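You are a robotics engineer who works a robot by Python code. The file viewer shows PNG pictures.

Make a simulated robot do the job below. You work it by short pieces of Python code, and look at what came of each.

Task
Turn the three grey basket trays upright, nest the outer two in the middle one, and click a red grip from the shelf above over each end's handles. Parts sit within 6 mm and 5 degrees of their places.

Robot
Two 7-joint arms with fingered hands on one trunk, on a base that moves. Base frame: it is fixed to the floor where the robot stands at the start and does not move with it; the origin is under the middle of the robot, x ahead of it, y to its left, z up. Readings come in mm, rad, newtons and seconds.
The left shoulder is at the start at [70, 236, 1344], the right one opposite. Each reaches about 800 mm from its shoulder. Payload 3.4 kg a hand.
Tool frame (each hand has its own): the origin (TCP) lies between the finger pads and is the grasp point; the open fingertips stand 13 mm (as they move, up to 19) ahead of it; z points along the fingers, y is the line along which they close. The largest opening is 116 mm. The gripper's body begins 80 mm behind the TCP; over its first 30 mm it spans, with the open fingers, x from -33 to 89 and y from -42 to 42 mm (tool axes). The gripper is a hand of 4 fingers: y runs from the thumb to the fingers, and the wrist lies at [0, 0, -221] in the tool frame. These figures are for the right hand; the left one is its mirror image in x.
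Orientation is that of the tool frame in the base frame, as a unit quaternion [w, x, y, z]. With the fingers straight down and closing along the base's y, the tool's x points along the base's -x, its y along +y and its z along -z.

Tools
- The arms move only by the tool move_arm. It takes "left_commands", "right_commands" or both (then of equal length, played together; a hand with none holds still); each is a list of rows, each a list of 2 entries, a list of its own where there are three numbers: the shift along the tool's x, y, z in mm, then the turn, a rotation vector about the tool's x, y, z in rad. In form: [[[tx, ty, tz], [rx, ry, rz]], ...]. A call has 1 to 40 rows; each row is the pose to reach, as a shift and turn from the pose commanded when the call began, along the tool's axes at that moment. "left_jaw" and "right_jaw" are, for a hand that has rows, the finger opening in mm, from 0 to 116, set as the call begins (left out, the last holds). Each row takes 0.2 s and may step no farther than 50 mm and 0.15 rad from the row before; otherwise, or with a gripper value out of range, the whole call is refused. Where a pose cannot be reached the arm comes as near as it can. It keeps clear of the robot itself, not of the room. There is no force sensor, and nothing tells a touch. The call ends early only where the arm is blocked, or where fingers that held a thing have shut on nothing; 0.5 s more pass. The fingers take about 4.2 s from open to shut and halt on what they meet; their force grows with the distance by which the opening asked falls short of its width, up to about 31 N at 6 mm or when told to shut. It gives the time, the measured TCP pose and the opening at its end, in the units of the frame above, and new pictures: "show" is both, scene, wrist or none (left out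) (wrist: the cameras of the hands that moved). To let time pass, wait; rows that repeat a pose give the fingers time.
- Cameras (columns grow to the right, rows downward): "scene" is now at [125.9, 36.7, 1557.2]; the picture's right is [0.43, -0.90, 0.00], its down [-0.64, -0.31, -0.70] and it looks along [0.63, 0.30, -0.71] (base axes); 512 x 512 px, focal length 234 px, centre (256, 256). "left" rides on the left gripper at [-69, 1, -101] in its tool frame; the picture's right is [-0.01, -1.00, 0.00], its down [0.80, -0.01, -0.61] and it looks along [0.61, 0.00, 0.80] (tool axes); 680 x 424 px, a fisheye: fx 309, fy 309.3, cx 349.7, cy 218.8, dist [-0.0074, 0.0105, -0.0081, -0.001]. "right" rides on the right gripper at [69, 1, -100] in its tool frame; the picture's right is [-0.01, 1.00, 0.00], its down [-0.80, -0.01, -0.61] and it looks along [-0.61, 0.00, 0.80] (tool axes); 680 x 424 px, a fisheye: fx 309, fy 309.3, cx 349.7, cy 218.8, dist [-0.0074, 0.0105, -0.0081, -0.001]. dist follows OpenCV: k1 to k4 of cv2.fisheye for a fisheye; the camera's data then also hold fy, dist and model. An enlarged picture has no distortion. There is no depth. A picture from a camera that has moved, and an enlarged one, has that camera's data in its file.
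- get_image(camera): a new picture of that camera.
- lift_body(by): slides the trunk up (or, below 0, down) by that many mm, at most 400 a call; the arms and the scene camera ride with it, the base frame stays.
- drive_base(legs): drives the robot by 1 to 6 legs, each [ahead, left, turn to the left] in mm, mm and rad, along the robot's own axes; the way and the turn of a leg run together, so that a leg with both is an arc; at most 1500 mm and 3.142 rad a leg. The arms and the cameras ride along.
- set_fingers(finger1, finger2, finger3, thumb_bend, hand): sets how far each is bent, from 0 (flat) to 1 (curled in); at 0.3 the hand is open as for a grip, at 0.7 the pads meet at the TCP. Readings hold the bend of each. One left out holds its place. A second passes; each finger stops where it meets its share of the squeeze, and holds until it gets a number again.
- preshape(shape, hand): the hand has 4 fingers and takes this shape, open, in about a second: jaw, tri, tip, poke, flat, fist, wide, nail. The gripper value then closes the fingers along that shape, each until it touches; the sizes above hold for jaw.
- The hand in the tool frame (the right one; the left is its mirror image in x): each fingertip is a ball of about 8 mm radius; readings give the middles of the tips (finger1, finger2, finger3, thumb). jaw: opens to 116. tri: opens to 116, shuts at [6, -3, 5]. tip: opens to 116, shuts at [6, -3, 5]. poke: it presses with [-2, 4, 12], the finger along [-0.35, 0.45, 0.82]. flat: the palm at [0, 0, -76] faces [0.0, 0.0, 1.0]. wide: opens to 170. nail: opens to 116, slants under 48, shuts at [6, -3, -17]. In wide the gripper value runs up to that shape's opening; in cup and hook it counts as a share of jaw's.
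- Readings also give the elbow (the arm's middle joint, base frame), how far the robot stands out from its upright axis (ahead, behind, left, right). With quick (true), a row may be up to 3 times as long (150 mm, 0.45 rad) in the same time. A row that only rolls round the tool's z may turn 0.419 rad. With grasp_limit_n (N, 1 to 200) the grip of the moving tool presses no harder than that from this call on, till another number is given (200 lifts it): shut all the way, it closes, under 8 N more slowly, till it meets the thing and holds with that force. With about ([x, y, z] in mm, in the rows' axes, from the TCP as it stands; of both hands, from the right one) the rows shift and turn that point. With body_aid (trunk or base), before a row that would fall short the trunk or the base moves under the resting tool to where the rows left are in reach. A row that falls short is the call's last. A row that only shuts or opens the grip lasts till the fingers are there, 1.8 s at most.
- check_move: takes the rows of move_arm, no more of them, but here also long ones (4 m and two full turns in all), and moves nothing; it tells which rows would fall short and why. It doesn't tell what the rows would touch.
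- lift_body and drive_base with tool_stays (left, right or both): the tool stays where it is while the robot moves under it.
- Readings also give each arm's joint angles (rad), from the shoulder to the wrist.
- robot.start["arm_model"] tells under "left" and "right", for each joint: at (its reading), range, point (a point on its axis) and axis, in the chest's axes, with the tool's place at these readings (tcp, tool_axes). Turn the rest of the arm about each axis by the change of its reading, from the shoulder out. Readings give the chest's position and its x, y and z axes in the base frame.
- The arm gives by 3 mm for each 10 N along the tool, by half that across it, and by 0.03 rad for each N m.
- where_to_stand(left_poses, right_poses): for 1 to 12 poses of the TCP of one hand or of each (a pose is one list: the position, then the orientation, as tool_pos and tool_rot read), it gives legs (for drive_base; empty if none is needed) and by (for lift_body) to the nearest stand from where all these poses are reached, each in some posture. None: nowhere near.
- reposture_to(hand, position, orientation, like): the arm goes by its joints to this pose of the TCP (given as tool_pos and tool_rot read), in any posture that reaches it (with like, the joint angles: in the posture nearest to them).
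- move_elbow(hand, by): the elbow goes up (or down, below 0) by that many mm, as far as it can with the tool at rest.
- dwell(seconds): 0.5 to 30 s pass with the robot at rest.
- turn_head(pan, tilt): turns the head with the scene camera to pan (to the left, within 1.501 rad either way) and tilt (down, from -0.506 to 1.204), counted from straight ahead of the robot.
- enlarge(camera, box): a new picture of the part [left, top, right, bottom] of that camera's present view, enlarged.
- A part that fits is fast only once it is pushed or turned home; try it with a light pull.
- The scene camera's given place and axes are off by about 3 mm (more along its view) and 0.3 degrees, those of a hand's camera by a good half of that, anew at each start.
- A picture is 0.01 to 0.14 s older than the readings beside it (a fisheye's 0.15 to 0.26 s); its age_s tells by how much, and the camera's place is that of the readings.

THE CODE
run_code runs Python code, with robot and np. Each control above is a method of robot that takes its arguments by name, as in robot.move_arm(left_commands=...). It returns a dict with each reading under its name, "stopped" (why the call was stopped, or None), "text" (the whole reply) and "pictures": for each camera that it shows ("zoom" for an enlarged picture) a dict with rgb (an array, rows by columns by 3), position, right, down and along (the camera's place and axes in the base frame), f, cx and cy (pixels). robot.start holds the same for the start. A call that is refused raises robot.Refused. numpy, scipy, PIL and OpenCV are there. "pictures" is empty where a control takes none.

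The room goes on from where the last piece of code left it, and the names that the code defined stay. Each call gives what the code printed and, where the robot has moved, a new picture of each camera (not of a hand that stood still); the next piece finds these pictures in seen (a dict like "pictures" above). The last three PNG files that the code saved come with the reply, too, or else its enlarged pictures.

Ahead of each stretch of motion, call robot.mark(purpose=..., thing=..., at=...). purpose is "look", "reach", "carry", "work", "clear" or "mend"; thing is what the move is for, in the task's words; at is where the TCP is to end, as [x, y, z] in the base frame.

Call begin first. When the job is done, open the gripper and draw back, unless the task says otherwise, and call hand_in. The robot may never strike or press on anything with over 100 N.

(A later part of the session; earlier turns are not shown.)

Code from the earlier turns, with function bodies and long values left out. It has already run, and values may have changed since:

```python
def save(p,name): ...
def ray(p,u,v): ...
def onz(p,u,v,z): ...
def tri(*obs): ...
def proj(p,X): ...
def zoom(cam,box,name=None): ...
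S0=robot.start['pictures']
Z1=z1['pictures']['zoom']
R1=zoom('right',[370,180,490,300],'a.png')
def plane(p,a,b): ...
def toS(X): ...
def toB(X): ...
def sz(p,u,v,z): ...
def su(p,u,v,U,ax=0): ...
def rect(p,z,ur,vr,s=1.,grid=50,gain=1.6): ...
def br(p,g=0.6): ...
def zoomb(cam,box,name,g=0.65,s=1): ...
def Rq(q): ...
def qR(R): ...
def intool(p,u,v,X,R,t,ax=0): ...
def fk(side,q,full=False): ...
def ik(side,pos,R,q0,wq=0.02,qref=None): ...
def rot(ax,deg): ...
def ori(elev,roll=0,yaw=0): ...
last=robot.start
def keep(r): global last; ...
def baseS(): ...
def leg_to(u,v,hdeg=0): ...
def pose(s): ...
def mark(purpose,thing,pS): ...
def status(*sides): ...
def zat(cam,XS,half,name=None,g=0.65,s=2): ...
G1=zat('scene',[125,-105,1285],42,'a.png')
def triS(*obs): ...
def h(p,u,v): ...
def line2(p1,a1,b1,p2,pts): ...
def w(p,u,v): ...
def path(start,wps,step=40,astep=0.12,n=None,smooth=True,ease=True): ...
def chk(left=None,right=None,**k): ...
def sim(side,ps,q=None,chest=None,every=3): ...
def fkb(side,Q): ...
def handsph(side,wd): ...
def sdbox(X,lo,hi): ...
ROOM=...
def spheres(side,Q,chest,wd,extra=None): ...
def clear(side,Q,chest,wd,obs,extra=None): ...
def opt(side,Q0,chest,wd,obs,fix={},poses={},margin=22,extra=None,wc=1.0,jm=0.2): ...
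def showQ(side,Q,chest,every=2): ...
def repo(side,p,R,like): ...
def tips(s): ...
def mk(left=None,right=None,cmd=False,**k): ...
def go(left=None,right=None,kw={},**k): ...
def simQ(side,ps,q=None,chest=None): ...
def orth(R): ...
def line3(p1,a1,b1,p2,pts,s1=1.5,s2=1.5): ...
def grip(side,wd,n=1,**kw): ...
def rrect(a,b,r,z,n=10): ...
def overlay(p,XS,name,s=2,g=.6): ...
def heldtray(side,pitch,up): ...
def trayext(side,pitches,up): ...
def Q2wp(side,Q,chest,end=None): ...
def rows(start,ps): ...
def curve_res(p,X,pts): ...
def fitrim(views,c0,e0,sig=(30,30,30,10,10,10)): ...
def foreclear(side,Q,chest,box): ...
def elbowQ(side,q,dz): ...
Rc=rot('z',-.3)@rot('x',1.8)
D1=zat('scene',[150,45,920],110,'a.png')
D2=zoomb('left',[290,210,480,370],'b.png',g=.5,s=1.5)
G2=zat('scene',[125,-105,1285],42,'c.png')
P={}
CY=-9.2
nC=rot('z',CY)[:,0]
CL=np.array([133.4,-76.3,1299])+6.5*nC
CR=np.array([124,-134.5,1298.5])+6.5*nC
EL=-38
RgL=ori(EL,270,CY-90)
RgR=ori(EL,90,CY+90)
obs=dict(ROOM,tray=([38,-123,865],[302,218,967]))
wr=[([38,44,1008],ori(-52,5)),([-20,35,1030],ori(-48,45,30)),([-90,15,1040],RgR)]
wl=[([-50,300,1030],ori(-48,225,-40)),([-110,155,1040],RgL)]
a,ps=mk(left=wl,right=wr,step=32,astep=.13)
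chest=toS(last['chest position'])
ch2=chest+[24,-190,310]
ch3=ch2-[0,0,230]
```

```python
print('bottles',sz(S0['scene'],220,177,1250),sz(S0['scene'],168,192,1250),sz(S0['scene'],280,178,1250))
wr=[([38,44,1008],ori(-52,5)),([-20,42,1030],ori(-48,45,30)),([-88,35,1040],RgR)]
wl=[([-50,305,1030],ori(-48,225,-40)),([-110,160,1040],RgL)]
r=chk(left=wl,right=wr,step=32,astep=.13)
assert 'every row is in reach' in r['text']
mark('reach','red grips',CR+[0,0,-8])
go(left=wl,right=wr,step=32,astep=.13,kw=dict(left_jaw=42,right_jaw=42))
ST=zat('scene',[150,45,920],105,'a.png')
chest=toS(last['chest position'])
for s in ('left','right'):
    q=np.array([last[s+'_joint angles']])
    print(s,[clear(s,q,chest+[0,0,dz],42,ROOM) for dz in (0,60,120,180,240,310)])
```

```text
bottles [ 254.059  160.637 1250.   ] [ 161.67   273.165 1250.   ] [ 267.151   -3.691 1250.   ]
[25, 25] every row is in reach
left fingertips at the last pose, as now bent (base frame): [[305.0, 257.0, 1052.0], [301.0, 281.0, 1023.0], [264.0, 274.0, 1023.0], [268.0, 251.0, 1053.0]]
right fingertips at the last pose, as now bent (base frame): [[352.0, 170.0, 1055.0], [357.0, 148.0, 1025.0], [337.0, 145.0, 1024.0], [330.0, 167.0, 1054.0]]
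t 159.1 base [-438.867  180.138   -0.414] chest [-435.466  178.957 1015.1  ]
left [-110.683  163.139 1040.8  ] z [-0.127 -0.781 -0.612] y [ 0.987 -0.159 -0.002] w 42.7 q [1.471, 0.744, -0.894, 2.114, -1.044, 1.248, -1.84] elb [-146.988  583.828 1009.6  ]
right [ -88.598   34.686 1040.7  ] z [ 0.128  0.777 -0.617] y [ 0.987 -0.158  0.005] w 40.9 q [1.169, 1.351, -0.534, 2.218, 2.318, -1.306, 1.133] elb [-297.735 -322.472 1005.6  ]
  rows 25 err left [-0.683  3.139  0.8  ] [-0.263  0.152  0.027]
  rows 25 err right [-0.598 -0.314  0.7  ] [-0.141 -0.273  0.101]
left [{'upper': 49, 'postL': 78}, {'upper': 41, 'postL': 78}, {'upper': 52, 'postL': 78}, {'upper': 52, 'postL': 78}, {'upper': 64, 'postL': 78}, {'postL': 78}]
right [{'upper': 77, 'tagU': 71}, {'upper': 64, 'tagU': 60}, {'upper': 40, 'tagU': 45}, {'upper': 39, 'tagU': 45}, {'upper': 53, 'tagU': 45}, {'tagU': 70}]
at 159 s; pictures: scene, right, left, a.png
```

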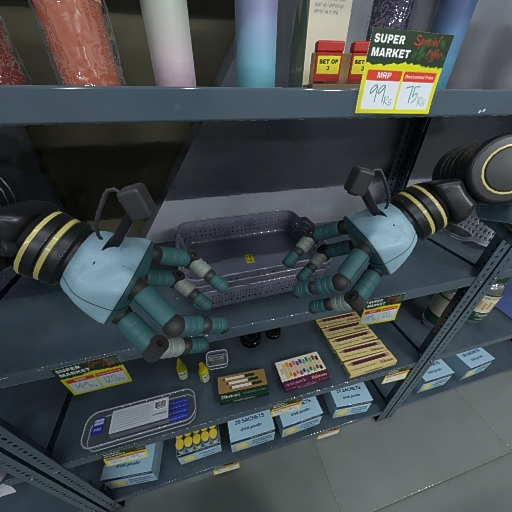

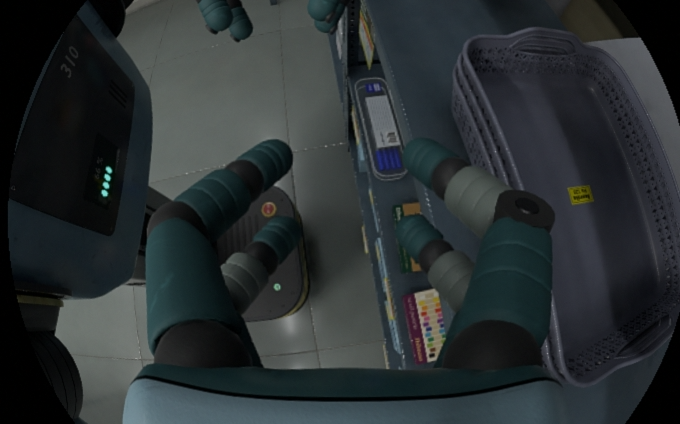

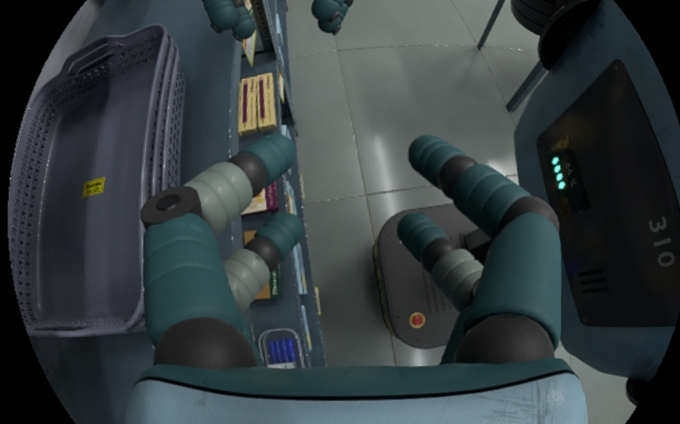

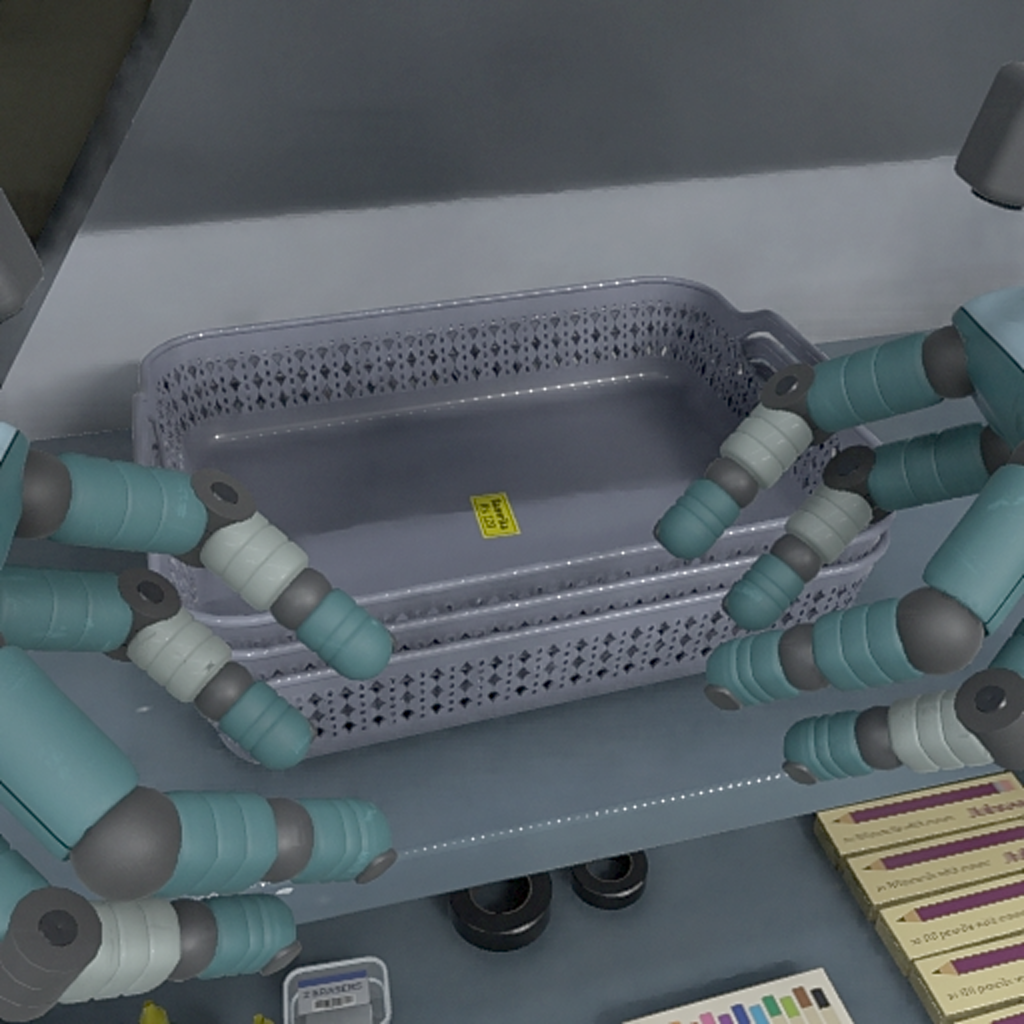

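```python
SW={'left':seen['left'],'right':seen['right']}
HLr=zoomb('right',[470,15,600,110],'b.png',g=.5,s=1.5);HRl=zoomb('left',[60,15,190,110],'c.png',g=.5,s=1.5)
ROOM.pop('bottles');ROOM['bot1']=([245,-450,1250],[370,215,1620]);ROOM['bot2']=([155,235,1250],[370,520,1620]);obs=dict(ROOM,tray=obs['tray'])
r=keep(robot.lift_body(by=320));status()
assert not r['stopped']
r=keep(robot.drive_base(legs=[leg_to(-420,5)]));status()
G3=zat('scene',[130,-105,1285],42,'a.png')
```

```text
t 163.4 base [-438.867  180.138   -0.414] chest [-435.811  179.183 1335.1  ]
left [-111.047  161.783 1359.9  ] z [-0.128 -0.78  -0.613] y [ 0.987 -0.16  -0.003] w 42.7 q [1.48, 0.752, -0.908, 2.117, -1.038, 1.236, -1.845] elb [-150.409  585.863 1332.8  ]
right [ -88.77    33.581 1359.2  ] z [ 0.128  0.777 -0.617] y [ 0.987 -0.158  0.005] w 40.9 q [1.145, 1.347, -0.51, 2.224, 2.311, -1.306, 1.136] elb [-292.113 -323.049 1327.5  ]
t 165.8 base [-419.675   12.569    0.044] chest [-417.218   11.716 1334.7  ]
left [ -91.085   -2.348 1360.2  ] z [-0.123 -0.781 -0.613] y [ 0.988 -0.154 -0.003] w 42.7 q [1.482, 0.752, -0.908, 2.114, -1.037, 1.237, -1.847] elb [-131.902  416.627 1333.7  ]
right [ -67.626 -129.584 1359.5  ] z [ 0.12   0.776 -0.619] y [ 0.989 -0.151  0.002] w 40.9 q [1.147, 1.346, -0.51, 2.218, 2.313, -1.309, 1.14] elb [-269.805 -486.83  1331.2  ]
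at 166 s; pictures: scene, right, left, b.png, c.png, a.png
```

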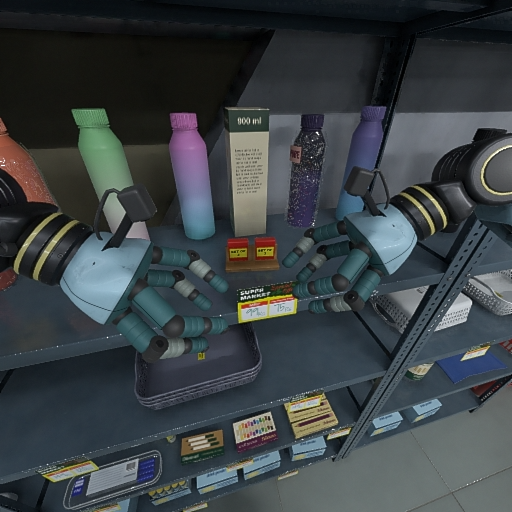

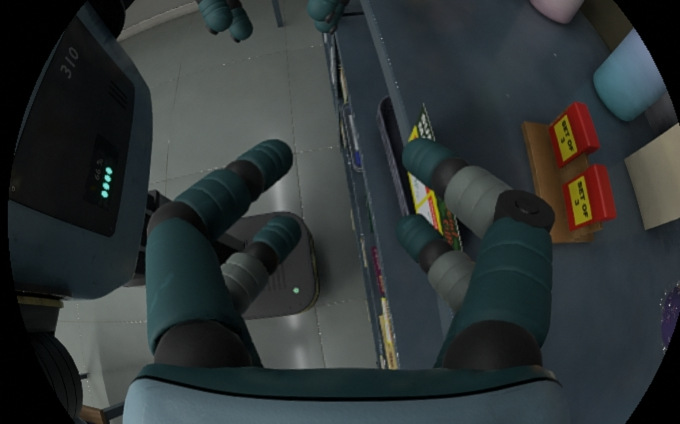

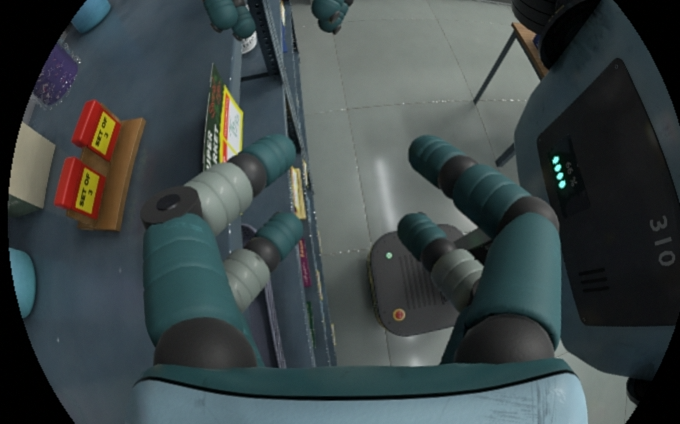

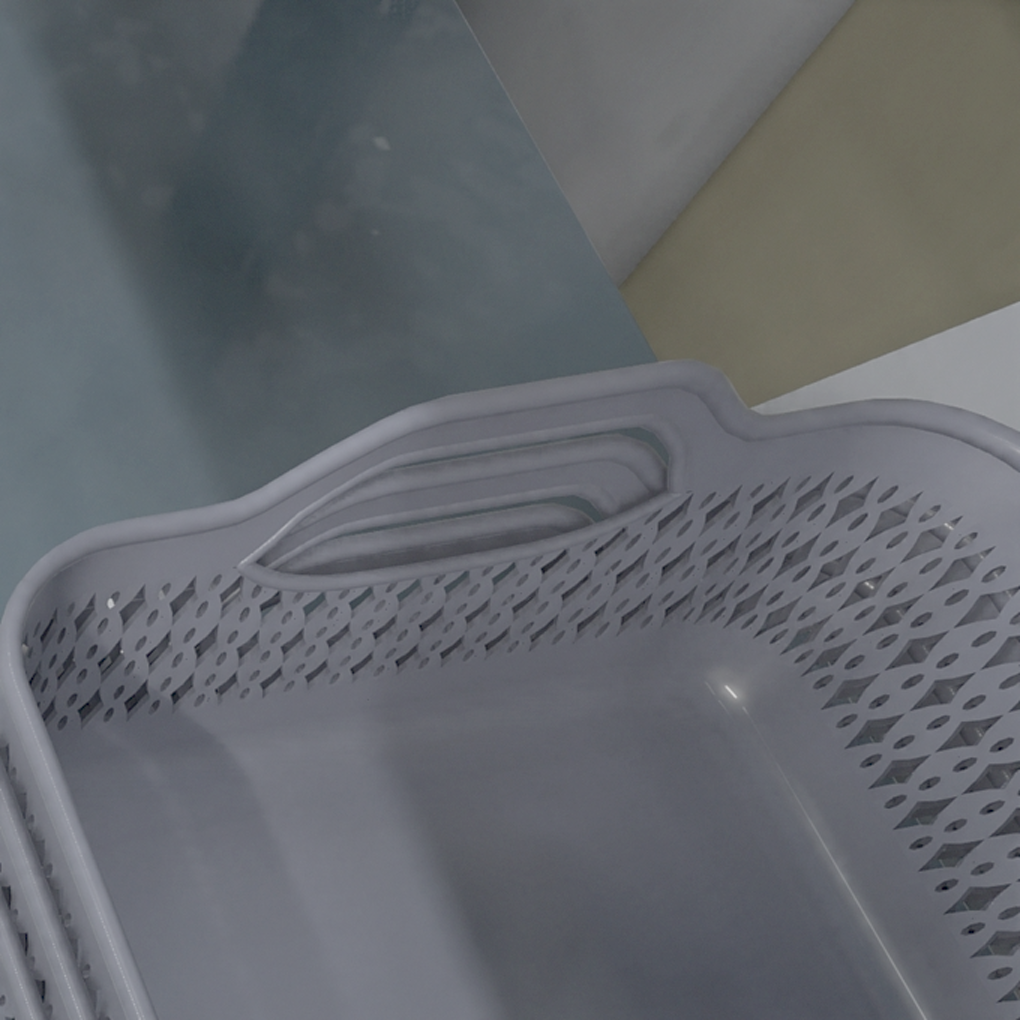

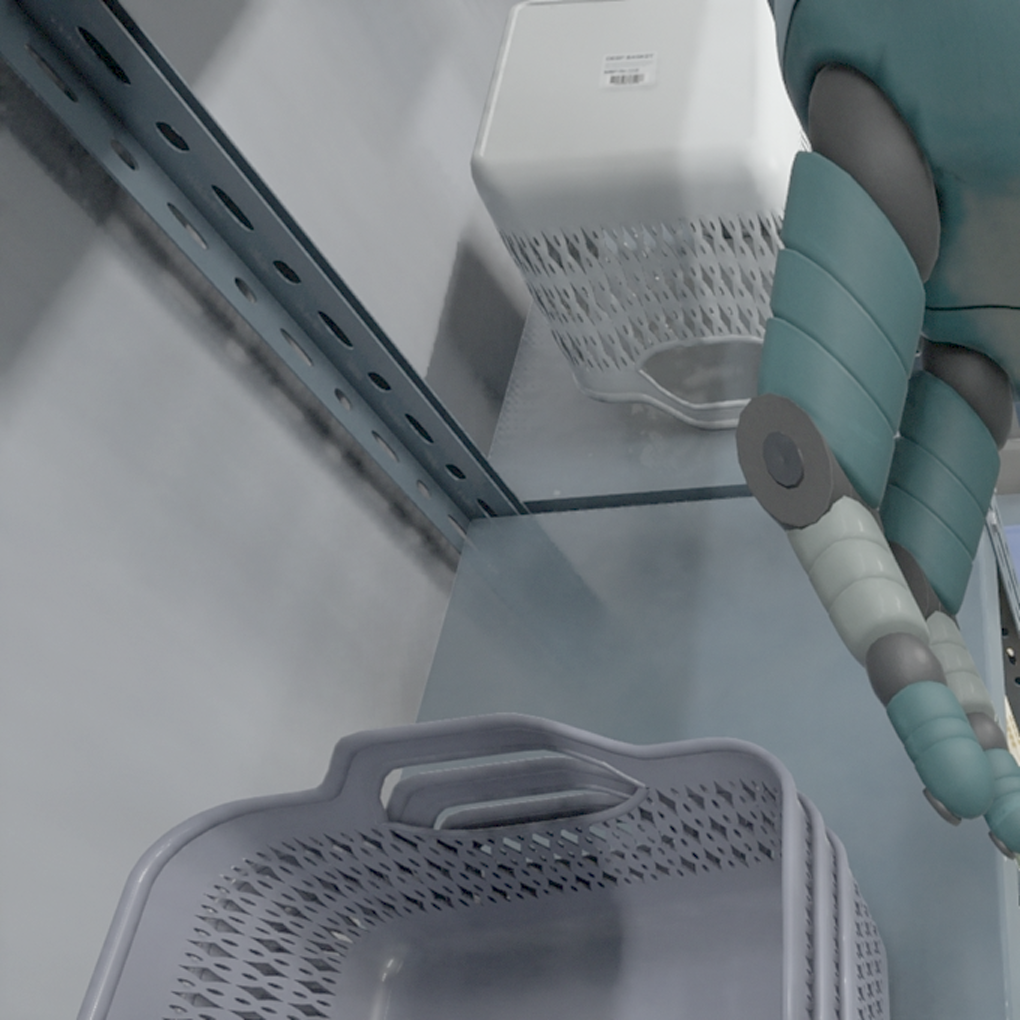

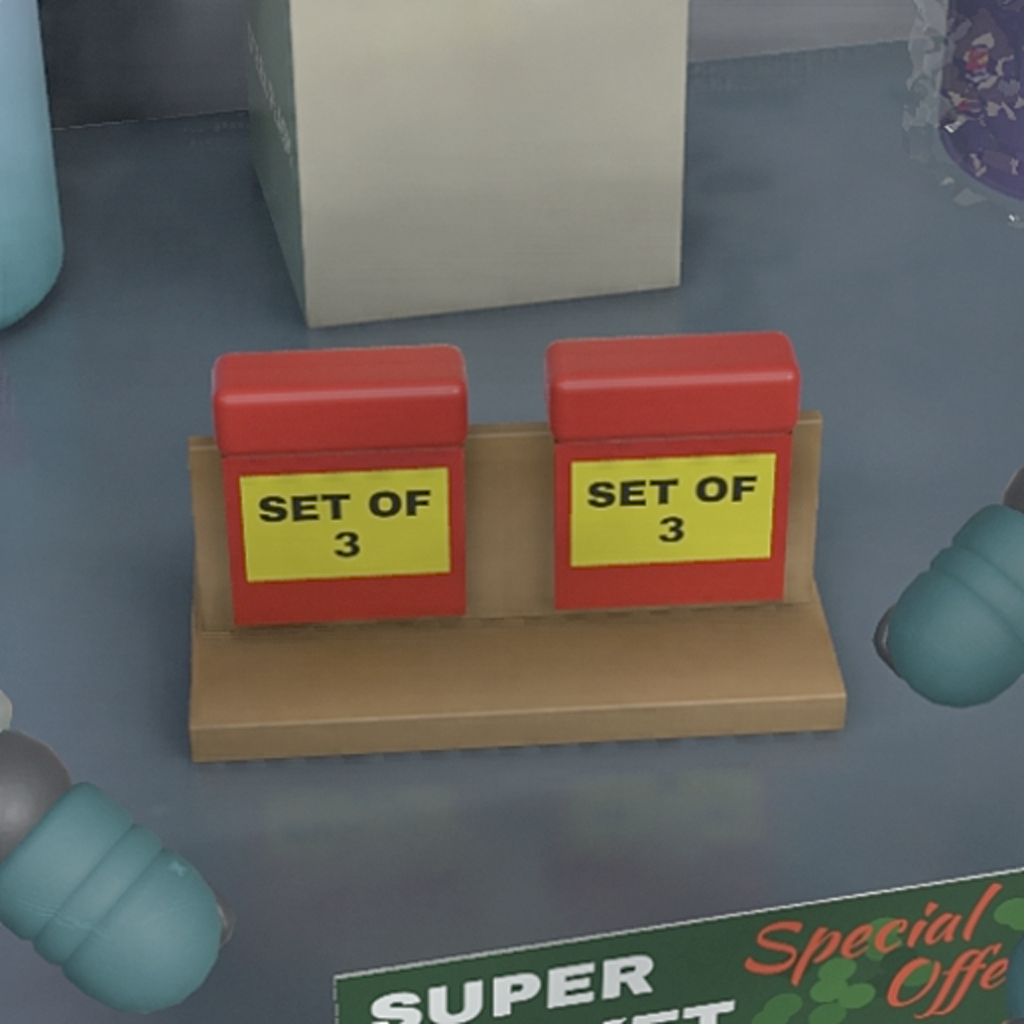

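```python
GL0=zoomb('left',[40,85,165,240],'b.png',g=.6,s=1.5);GR0=zoomb('right',[505,90,630,250],'c.png',g=.6,s=1.5)
gL=CL+[0,0,-7.5]-4*RgL[:,2];gR=CR+[0,0,-7.5]-4*RgR[:,2]
wl=[([70,-25,1352],RgL),(gL-50*RgL[:,2],RgL)];wr=[([65,-160,1352],RgR),(gR-50*RgR[:,2],RgR)]
r=chk(left=wl+[(gL,RgL)],right=wr+[(gR,RgR)],step=26)
a,ps=mk(left=wl+[(gL,RgL)],right=wr+[(gR,RgR)],step=26);chest=toS(last['chest position']);ok=True
for s in ps:
    Q=simQ(s,ps[s]);showQ(s,Q,chest,4);cl=clear(s,Q,chest,42,ROOM);print(cl,{k:min(foreclear(s,Q,chest,ROOM[k])) for k in ('upper','postR','bot2','tagU')})
    p,R,P_=fkb(s,Q);print('elbow-upper',sdbox(P_[:,3]+chest,*ROOM['upper']).round())
```

```text
[13, 13] every row is in reach
left fingertips at the last pose, as now bent (base frame): [[629.0, 118.0, 1307.0], [625.0, 142.0, 1277.0], [567.0, 132.0, 1277.0], [571.0, 108.0, 1307.0]]
right fingertips at the last pose, as now bent (base frame): [[635.0, 84.0, 1306.0], [639.0, 61.0, 1276.0], [582.0, 50.0, 1277.0], [578.0, 74.0, 1306.0]]
0 [ -76.   -4. 1360.] el,yaw -38 -99 x [ 0.09  0.61 -0.79] [ 1.47  0.73 -0.92  2.05 -1.04  1.26 -1.9 ] elb [-130.  412. 1332.]
4 [  21.  -18. 1356.] el,yaw -38 -99 x [ 0.1   0.61 -0.79] [ 1.5   0.54 -0.99  1.63 -1.08  1.36 -2.14] elb [-102.  367. 1335.]
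8 [ 118.  -29. 1342.] el,yaw -38 -99 x [ 0.1   0.61 -0.79] [ 1.57  0.29 -1.04  1.07 -1.11  1.48 -2.44] elb [ -81.  302. 1350.]
12 [ 140.  -74. 1294.] el,yaw -38 -99 x [ 0.1   0.61 -0.79] [ 1.53  0.13 -1.08  0.87 -1.15  1.41 -2.56] elb [ -75.  257. 1339.]
{'upper': 16, 'tagU': 44, 'top': 59, 'bot1': 25, 'bot2': 28} {'upper': 95, 'postR': 607, 'bot2': 70, 'tagU': 244}
elbow-upper [154. 148. 142. 137. 133. 130. 128. 128. 128. 130. 125. 119. 116.]
0 [ -55. -132. 1359.] el,yaw -38 81 x [0.09 0.61 0.79] [ 1.17  1.28 -0.55  2.16  2.26 -1.34  1.14] elb [-254. -483. 1321.]
4 [  28. -150. 1356.] el,yaw -38 81 x [0.1  0.61 0.79] [ 1.25  1.07 -0.66  1.84  2.12 -1.47  1.02] elb [-203. -457. 1309.]
8 [ 107. -173. 1338.] el,yaw -38 81 x [0.1  0.61 0.79] [ 1.32  0.89 -0.74  1.47  2.02 -1.56  0.82] elb [-163. -426. 1308.]
12 [ 130. -139. 1293.] el,yaw -38 81 x [0.1  0.61 0.79] [ 1.26  0.81 -0.79  1.46  1.95 -1.46  0.78] elb [-151. -410. 1291.]
{'upper': 15, 'postR': 55, 'tagU': 25, 'top': 62, 'bot1': 63} {'upper': 99, 'postR': 99, 'bot2': 548, 'tagU': 205}
elbow-upper [264. 249. 236. 223. 212. 201. 190. 181. 173. 167. 163. 158. 156.]
at 166 s; pictures: scene, b.png, c.png
```

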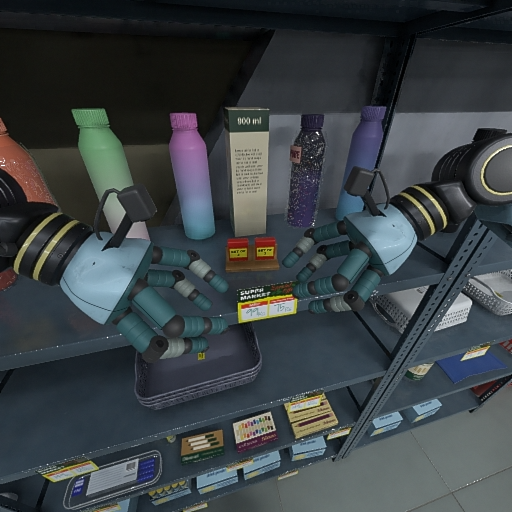

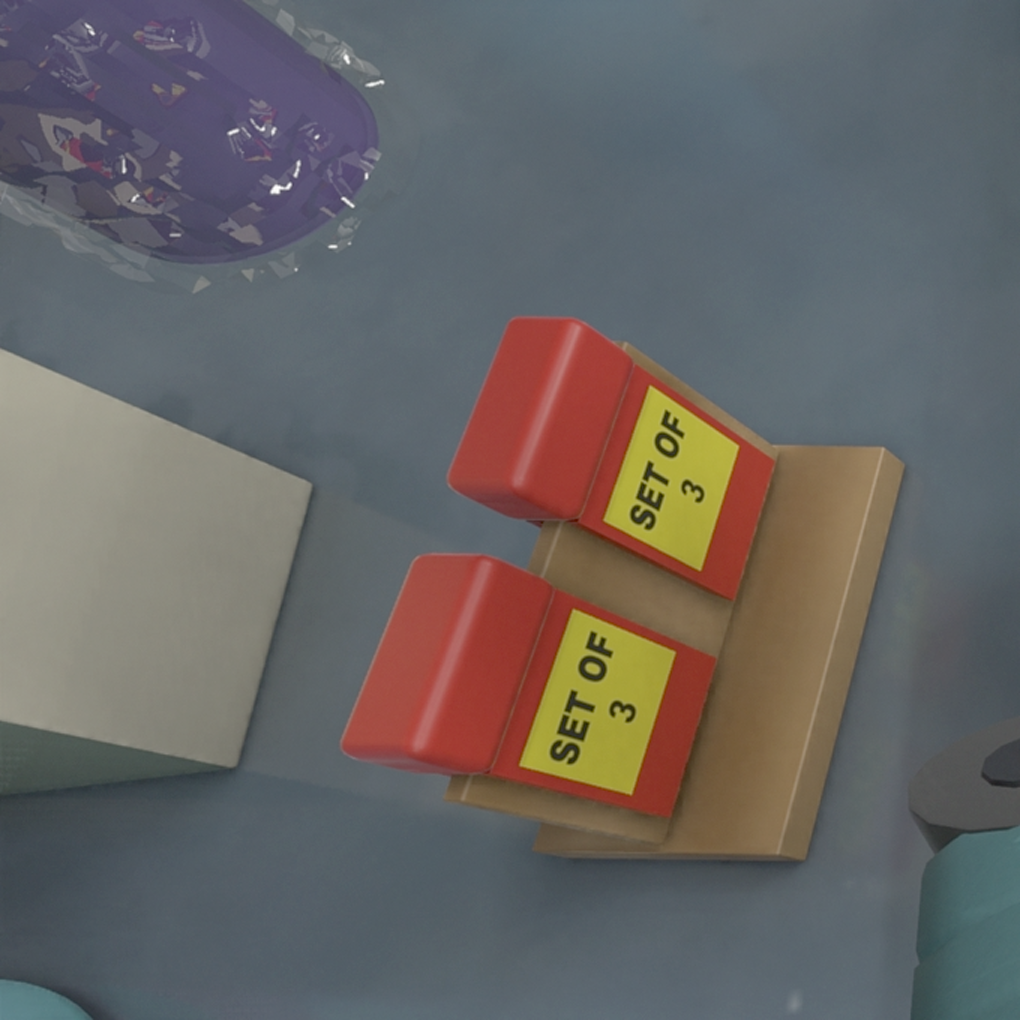

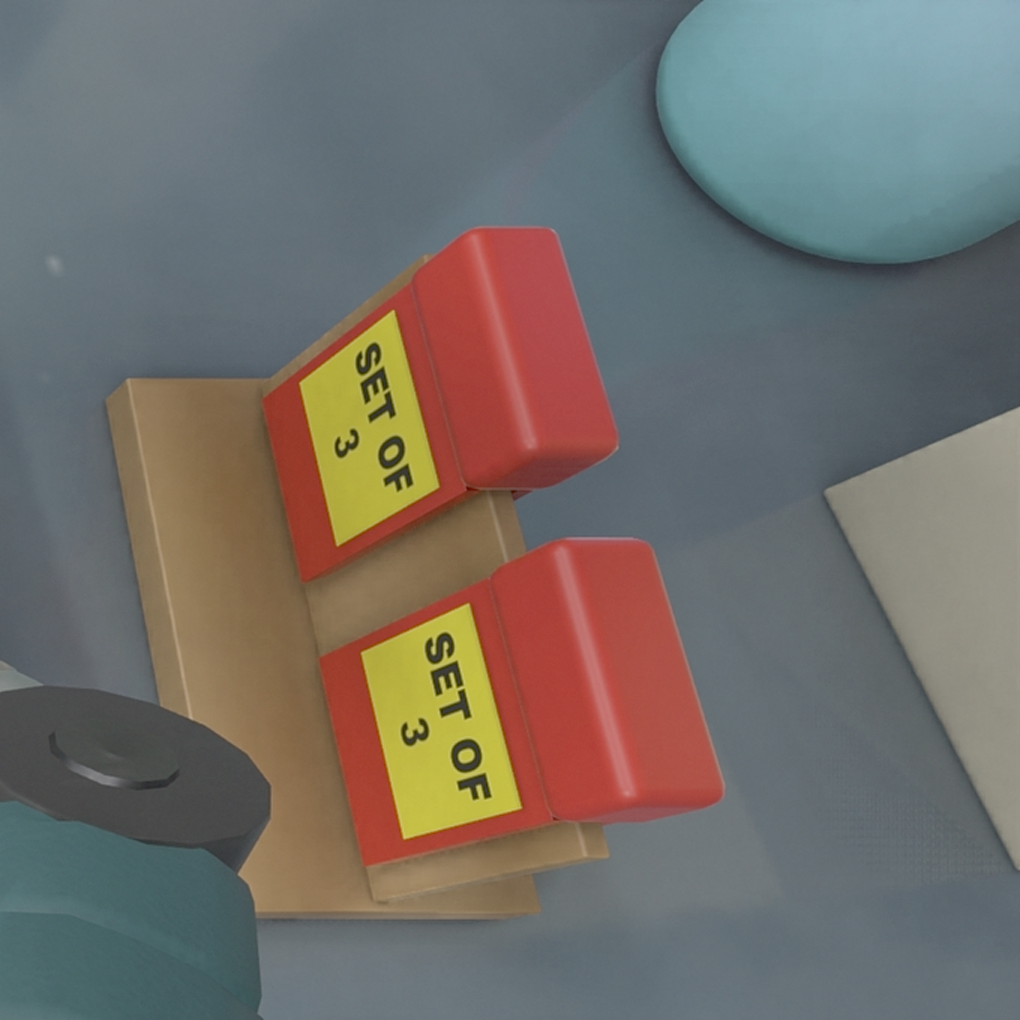

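```python
for n,a,b in [('L_TL',(520,765),(394,310)),('L_TR',(574,608),(440,487)),('L_BL',(631,795),(299,381)),('L_BR',(676,653),(336,546)),('R_TL',(603,520),(470,603)),('R_TR',(650,385),(522,808)),('R_BL',(702,570),(361,653)),('R_BR',(739,446),(403,839))]:
    print(n,*triS(w(GL0,*a),w(GR0,*b)))
go(left=wl,right=wr,step=26)
GL1=zoomb('left',[270,90,430,270],'b.png',g=.6,s=1.5);GR1=zoomb('right',[270,90,430,270],'c.png',g=.6,s=1.5)
```

```text
L_TL [ 133.66   -57.73  1295.361] [0.7, 0.7]
L_TR [ 127.413  -93.053 1295.872] [0.7, 0.7]
L_BL [ 133.451  -57.402 1273.81 ] [0.7, 0.7]
L_BR [ 127.678  -92.783 1273.651] [0.7, 0.7]
R_TL [ 123.933 -114.431 1296.026] [0.8, 0.8]
R_TR [ 117.698 -149.462 1296.424] [0.8, 0.8]
R_BL [ 123.567 -114.532 1274.228] [0.6, 0.6]
R_BR [ 117.68  -149.46  1274.548] [0.8, 0.8]
t 169.2 base [-419.642   12.664    0.044] chest [-414.845   11.845 1334.5  ]
left [ 146.281  -36.398 1326.7  ] z [-0.127 -0.779 -0.614] y [ 0.987 -0.161 -0.001] w 42.7 q [1.576, 0.199, -1.026, 0.89, -1.143, 1.501, -2.539] elb [ -75.33   276.833 1351.4  ]
right [ 123.853 -178.716 1325.3  ] z [ 0.126  0.779 -0.614] y [ 0.987 -0.158  0.002] w 40.9 q [1.29, 0.862, -0.709, 1.419, 1.984, -1.578, 0.77] elb [-159.983 -416.885 1302.3  ]
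  rows 11 err left [-0.339 -1.064  1.954] [-0.096  0.073 -0.046]
  rows 11 err right [ 0.24  -1.172  1.054] [ 0.079 -0.142  0.099]
at 169 s; pictures: scene, right, left, b.png, c.png
```

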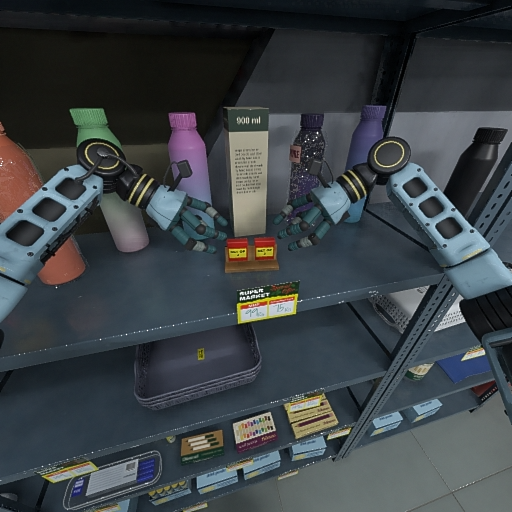

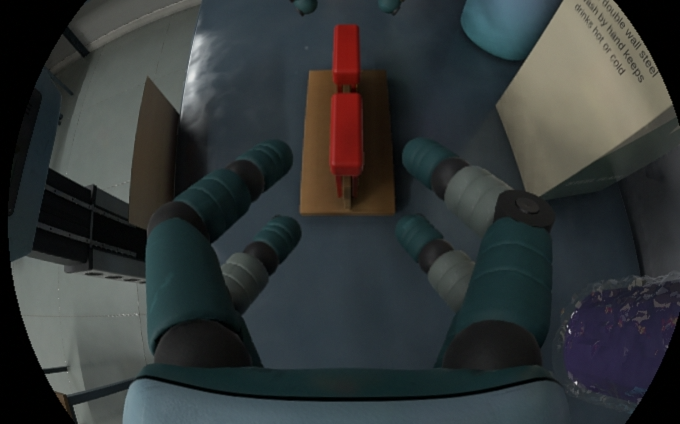

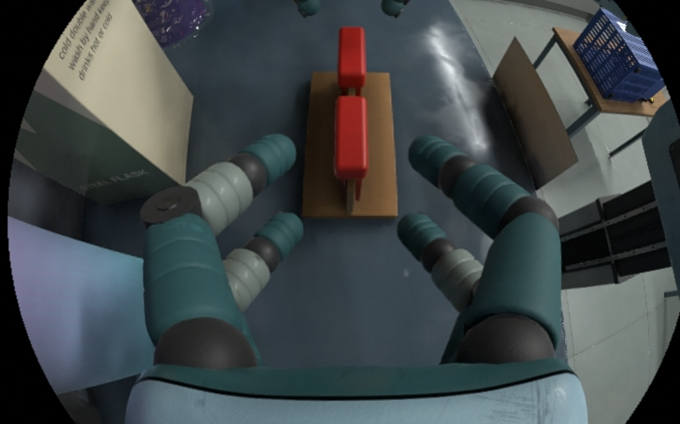

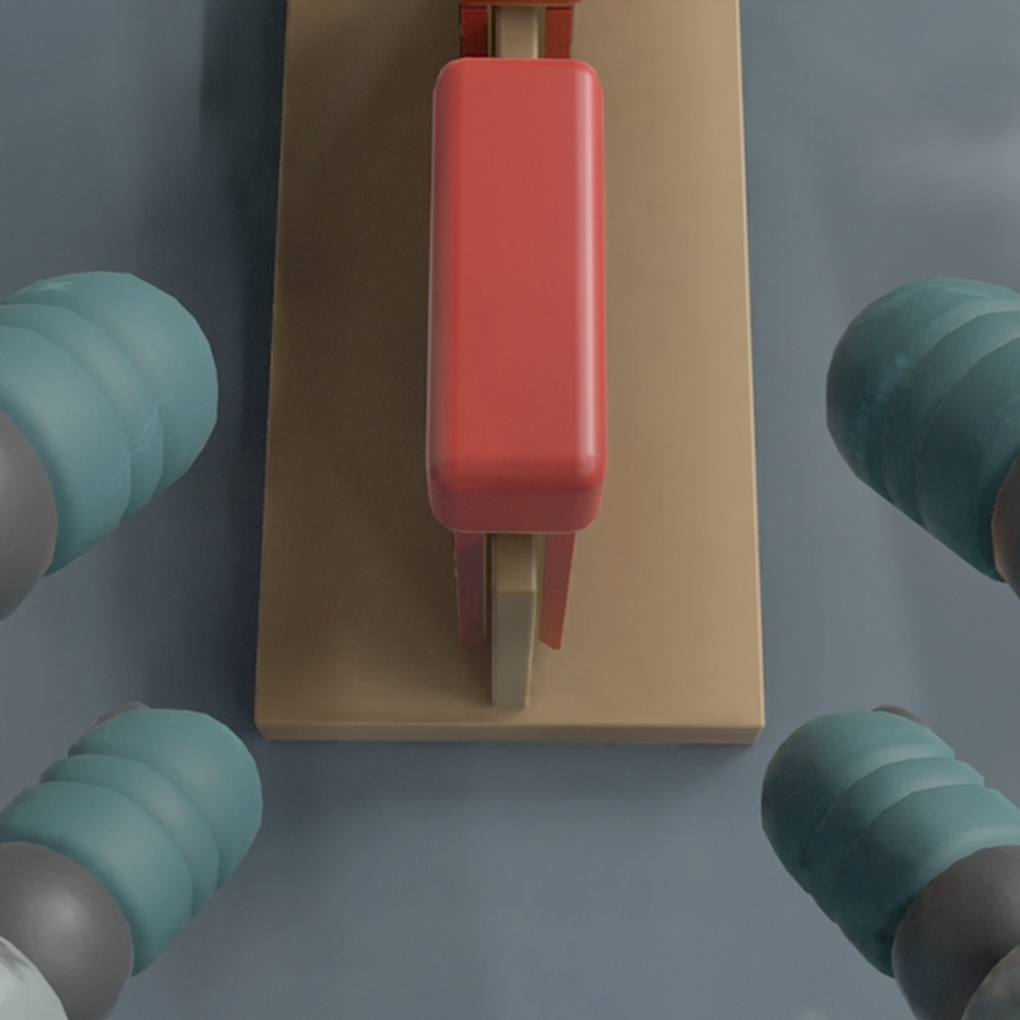

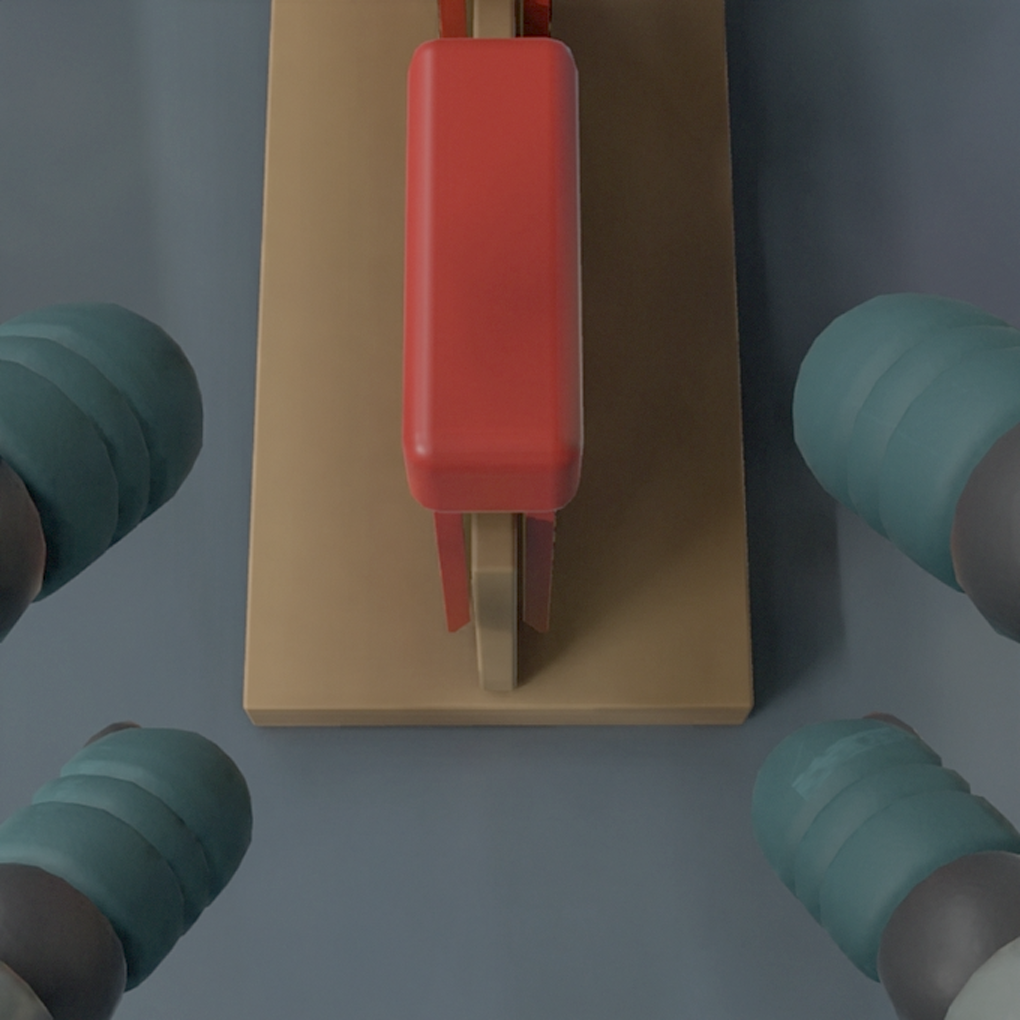

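```python
tl=np.array([sz(*w(GL1,518,58),1313.5),sz(*w(GL1,516,533),1300)]);tr=np.array([sz(*w(GR1,492,38),1313.5),sz(*w(GR1,494,512),1300)])
print(tl,tl.mean(0),np.linalg.norm((tl[0]-tl[1])[:2]),CL);print(tr,tr.mean(0),np.linalg.norm((tr[0]-tr[1])[:2]),CR)
print('thick',np.linalg.norm(sz(*w(GL1,429,270),1311)-sz(*w(GL1,605,270),1311)),'legs',[round(float(sz(*w(GL1,x,635),1266)@nC),1) for x in (459,484,540,562)])
gL=np.r_[tl.mean(0)[:2],1291.5]-4*RgL[:,2];gR=np.r_[tr.mean(0)[:2],1291.5]-4*RgR[:,2];print(gL,gR)
assert np.linalg.norm(tl.mean(0)[:2]-CL[:2])<6 and np.linalg.norm(tr.mean(0)[:2]-CR[:2])<6
r=chk(left=[(gL,RgL)],right=[(gR,RgR)],step=14)
assert 'every row is in reach' in r['text']
go(left=[(gL,RgL)],right=[(gR,RgR)],step=14,kw=dict(left_jaw=30,right_jaw=30))
G4=zat('scene',[130,-105,1290],42,'a.png');GL2=zoomb('left',[260,90,440,300],'b.png',g=.6,s=1.5);GR2=zoomb('right',[260,90,440,300],'c.png',g=.6,s=1.5)
```

```text
[[ 135.39   -97.798 1313.5  ]
 [ 141.887  -56.79  1300.   ]] [ 138.638  -77.294 1306.75 ] 41.520351114877286 [ 139.816  -77.339 1299.   ]
[[ 131.328 -115.33  1313.5  ]
 [ 124.65  -155.993 1300.   ]] [ 127.989 -135.661 1306.75 ] 41.20690043693477 [ 130.416 -135.539 1298.5  ]
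thick 15.971914242464791 legs [155.2, 152.4, 146.0, 143.5]
[ 139.142  -74.182 1293.963] [ 127.485 -138.773 1293.963]
[5, 5] every row is in reach
left fingertips at the last pose, as now bent (base frame): [[628.0, 119.0, 1305.0], [624.0, 143.0, 1275.0], [566.0, 132.0, 1275.0], [570.0, 109.0, 1305.0]]
right fingertips at the last pose, as now bent (base frame): [[632.0, 84.0, 1305.0], [636.0, 61.0, 1275.0], [579.0, 50.0, 1276.0], [575.0, 74.0, 1305.0]]
t 170.5 base [-419.642   12.664    0.044] chest [-414.656   11.779 1334.2  ]
left [ 138.099  -73.677 1292.   ] z [-0.129 -0.779 -0.614] y [ 0.987 -0.163  0.   ] w 31.0 q [1.513, 0.154, -1.059, 0.935, -1.178, 1.407, -2.524] elb [ -74.712  265.504 1334.2  ]
right [ 126.613 -139.978 1293.8  ] z [ 0.126  0.779 -0.614] y [ 0.987 -0.158  0.002] w 30.3 q [1.237, 0.834, -0.764, 1.497, 1.951, -1.459, 0.798] elb [-153.485 -413.108 1292.5  ]
  rows 5 err left [-1.044  0.506 -1.963] [-0.114  0.004 -0.191]
  rows 5 err right [-0.872 -1.205 -0.163] [ 0.079 -0.142  0.099]
at 171 s; pictures: scene, right, left, a.png, b.png, c.png
```

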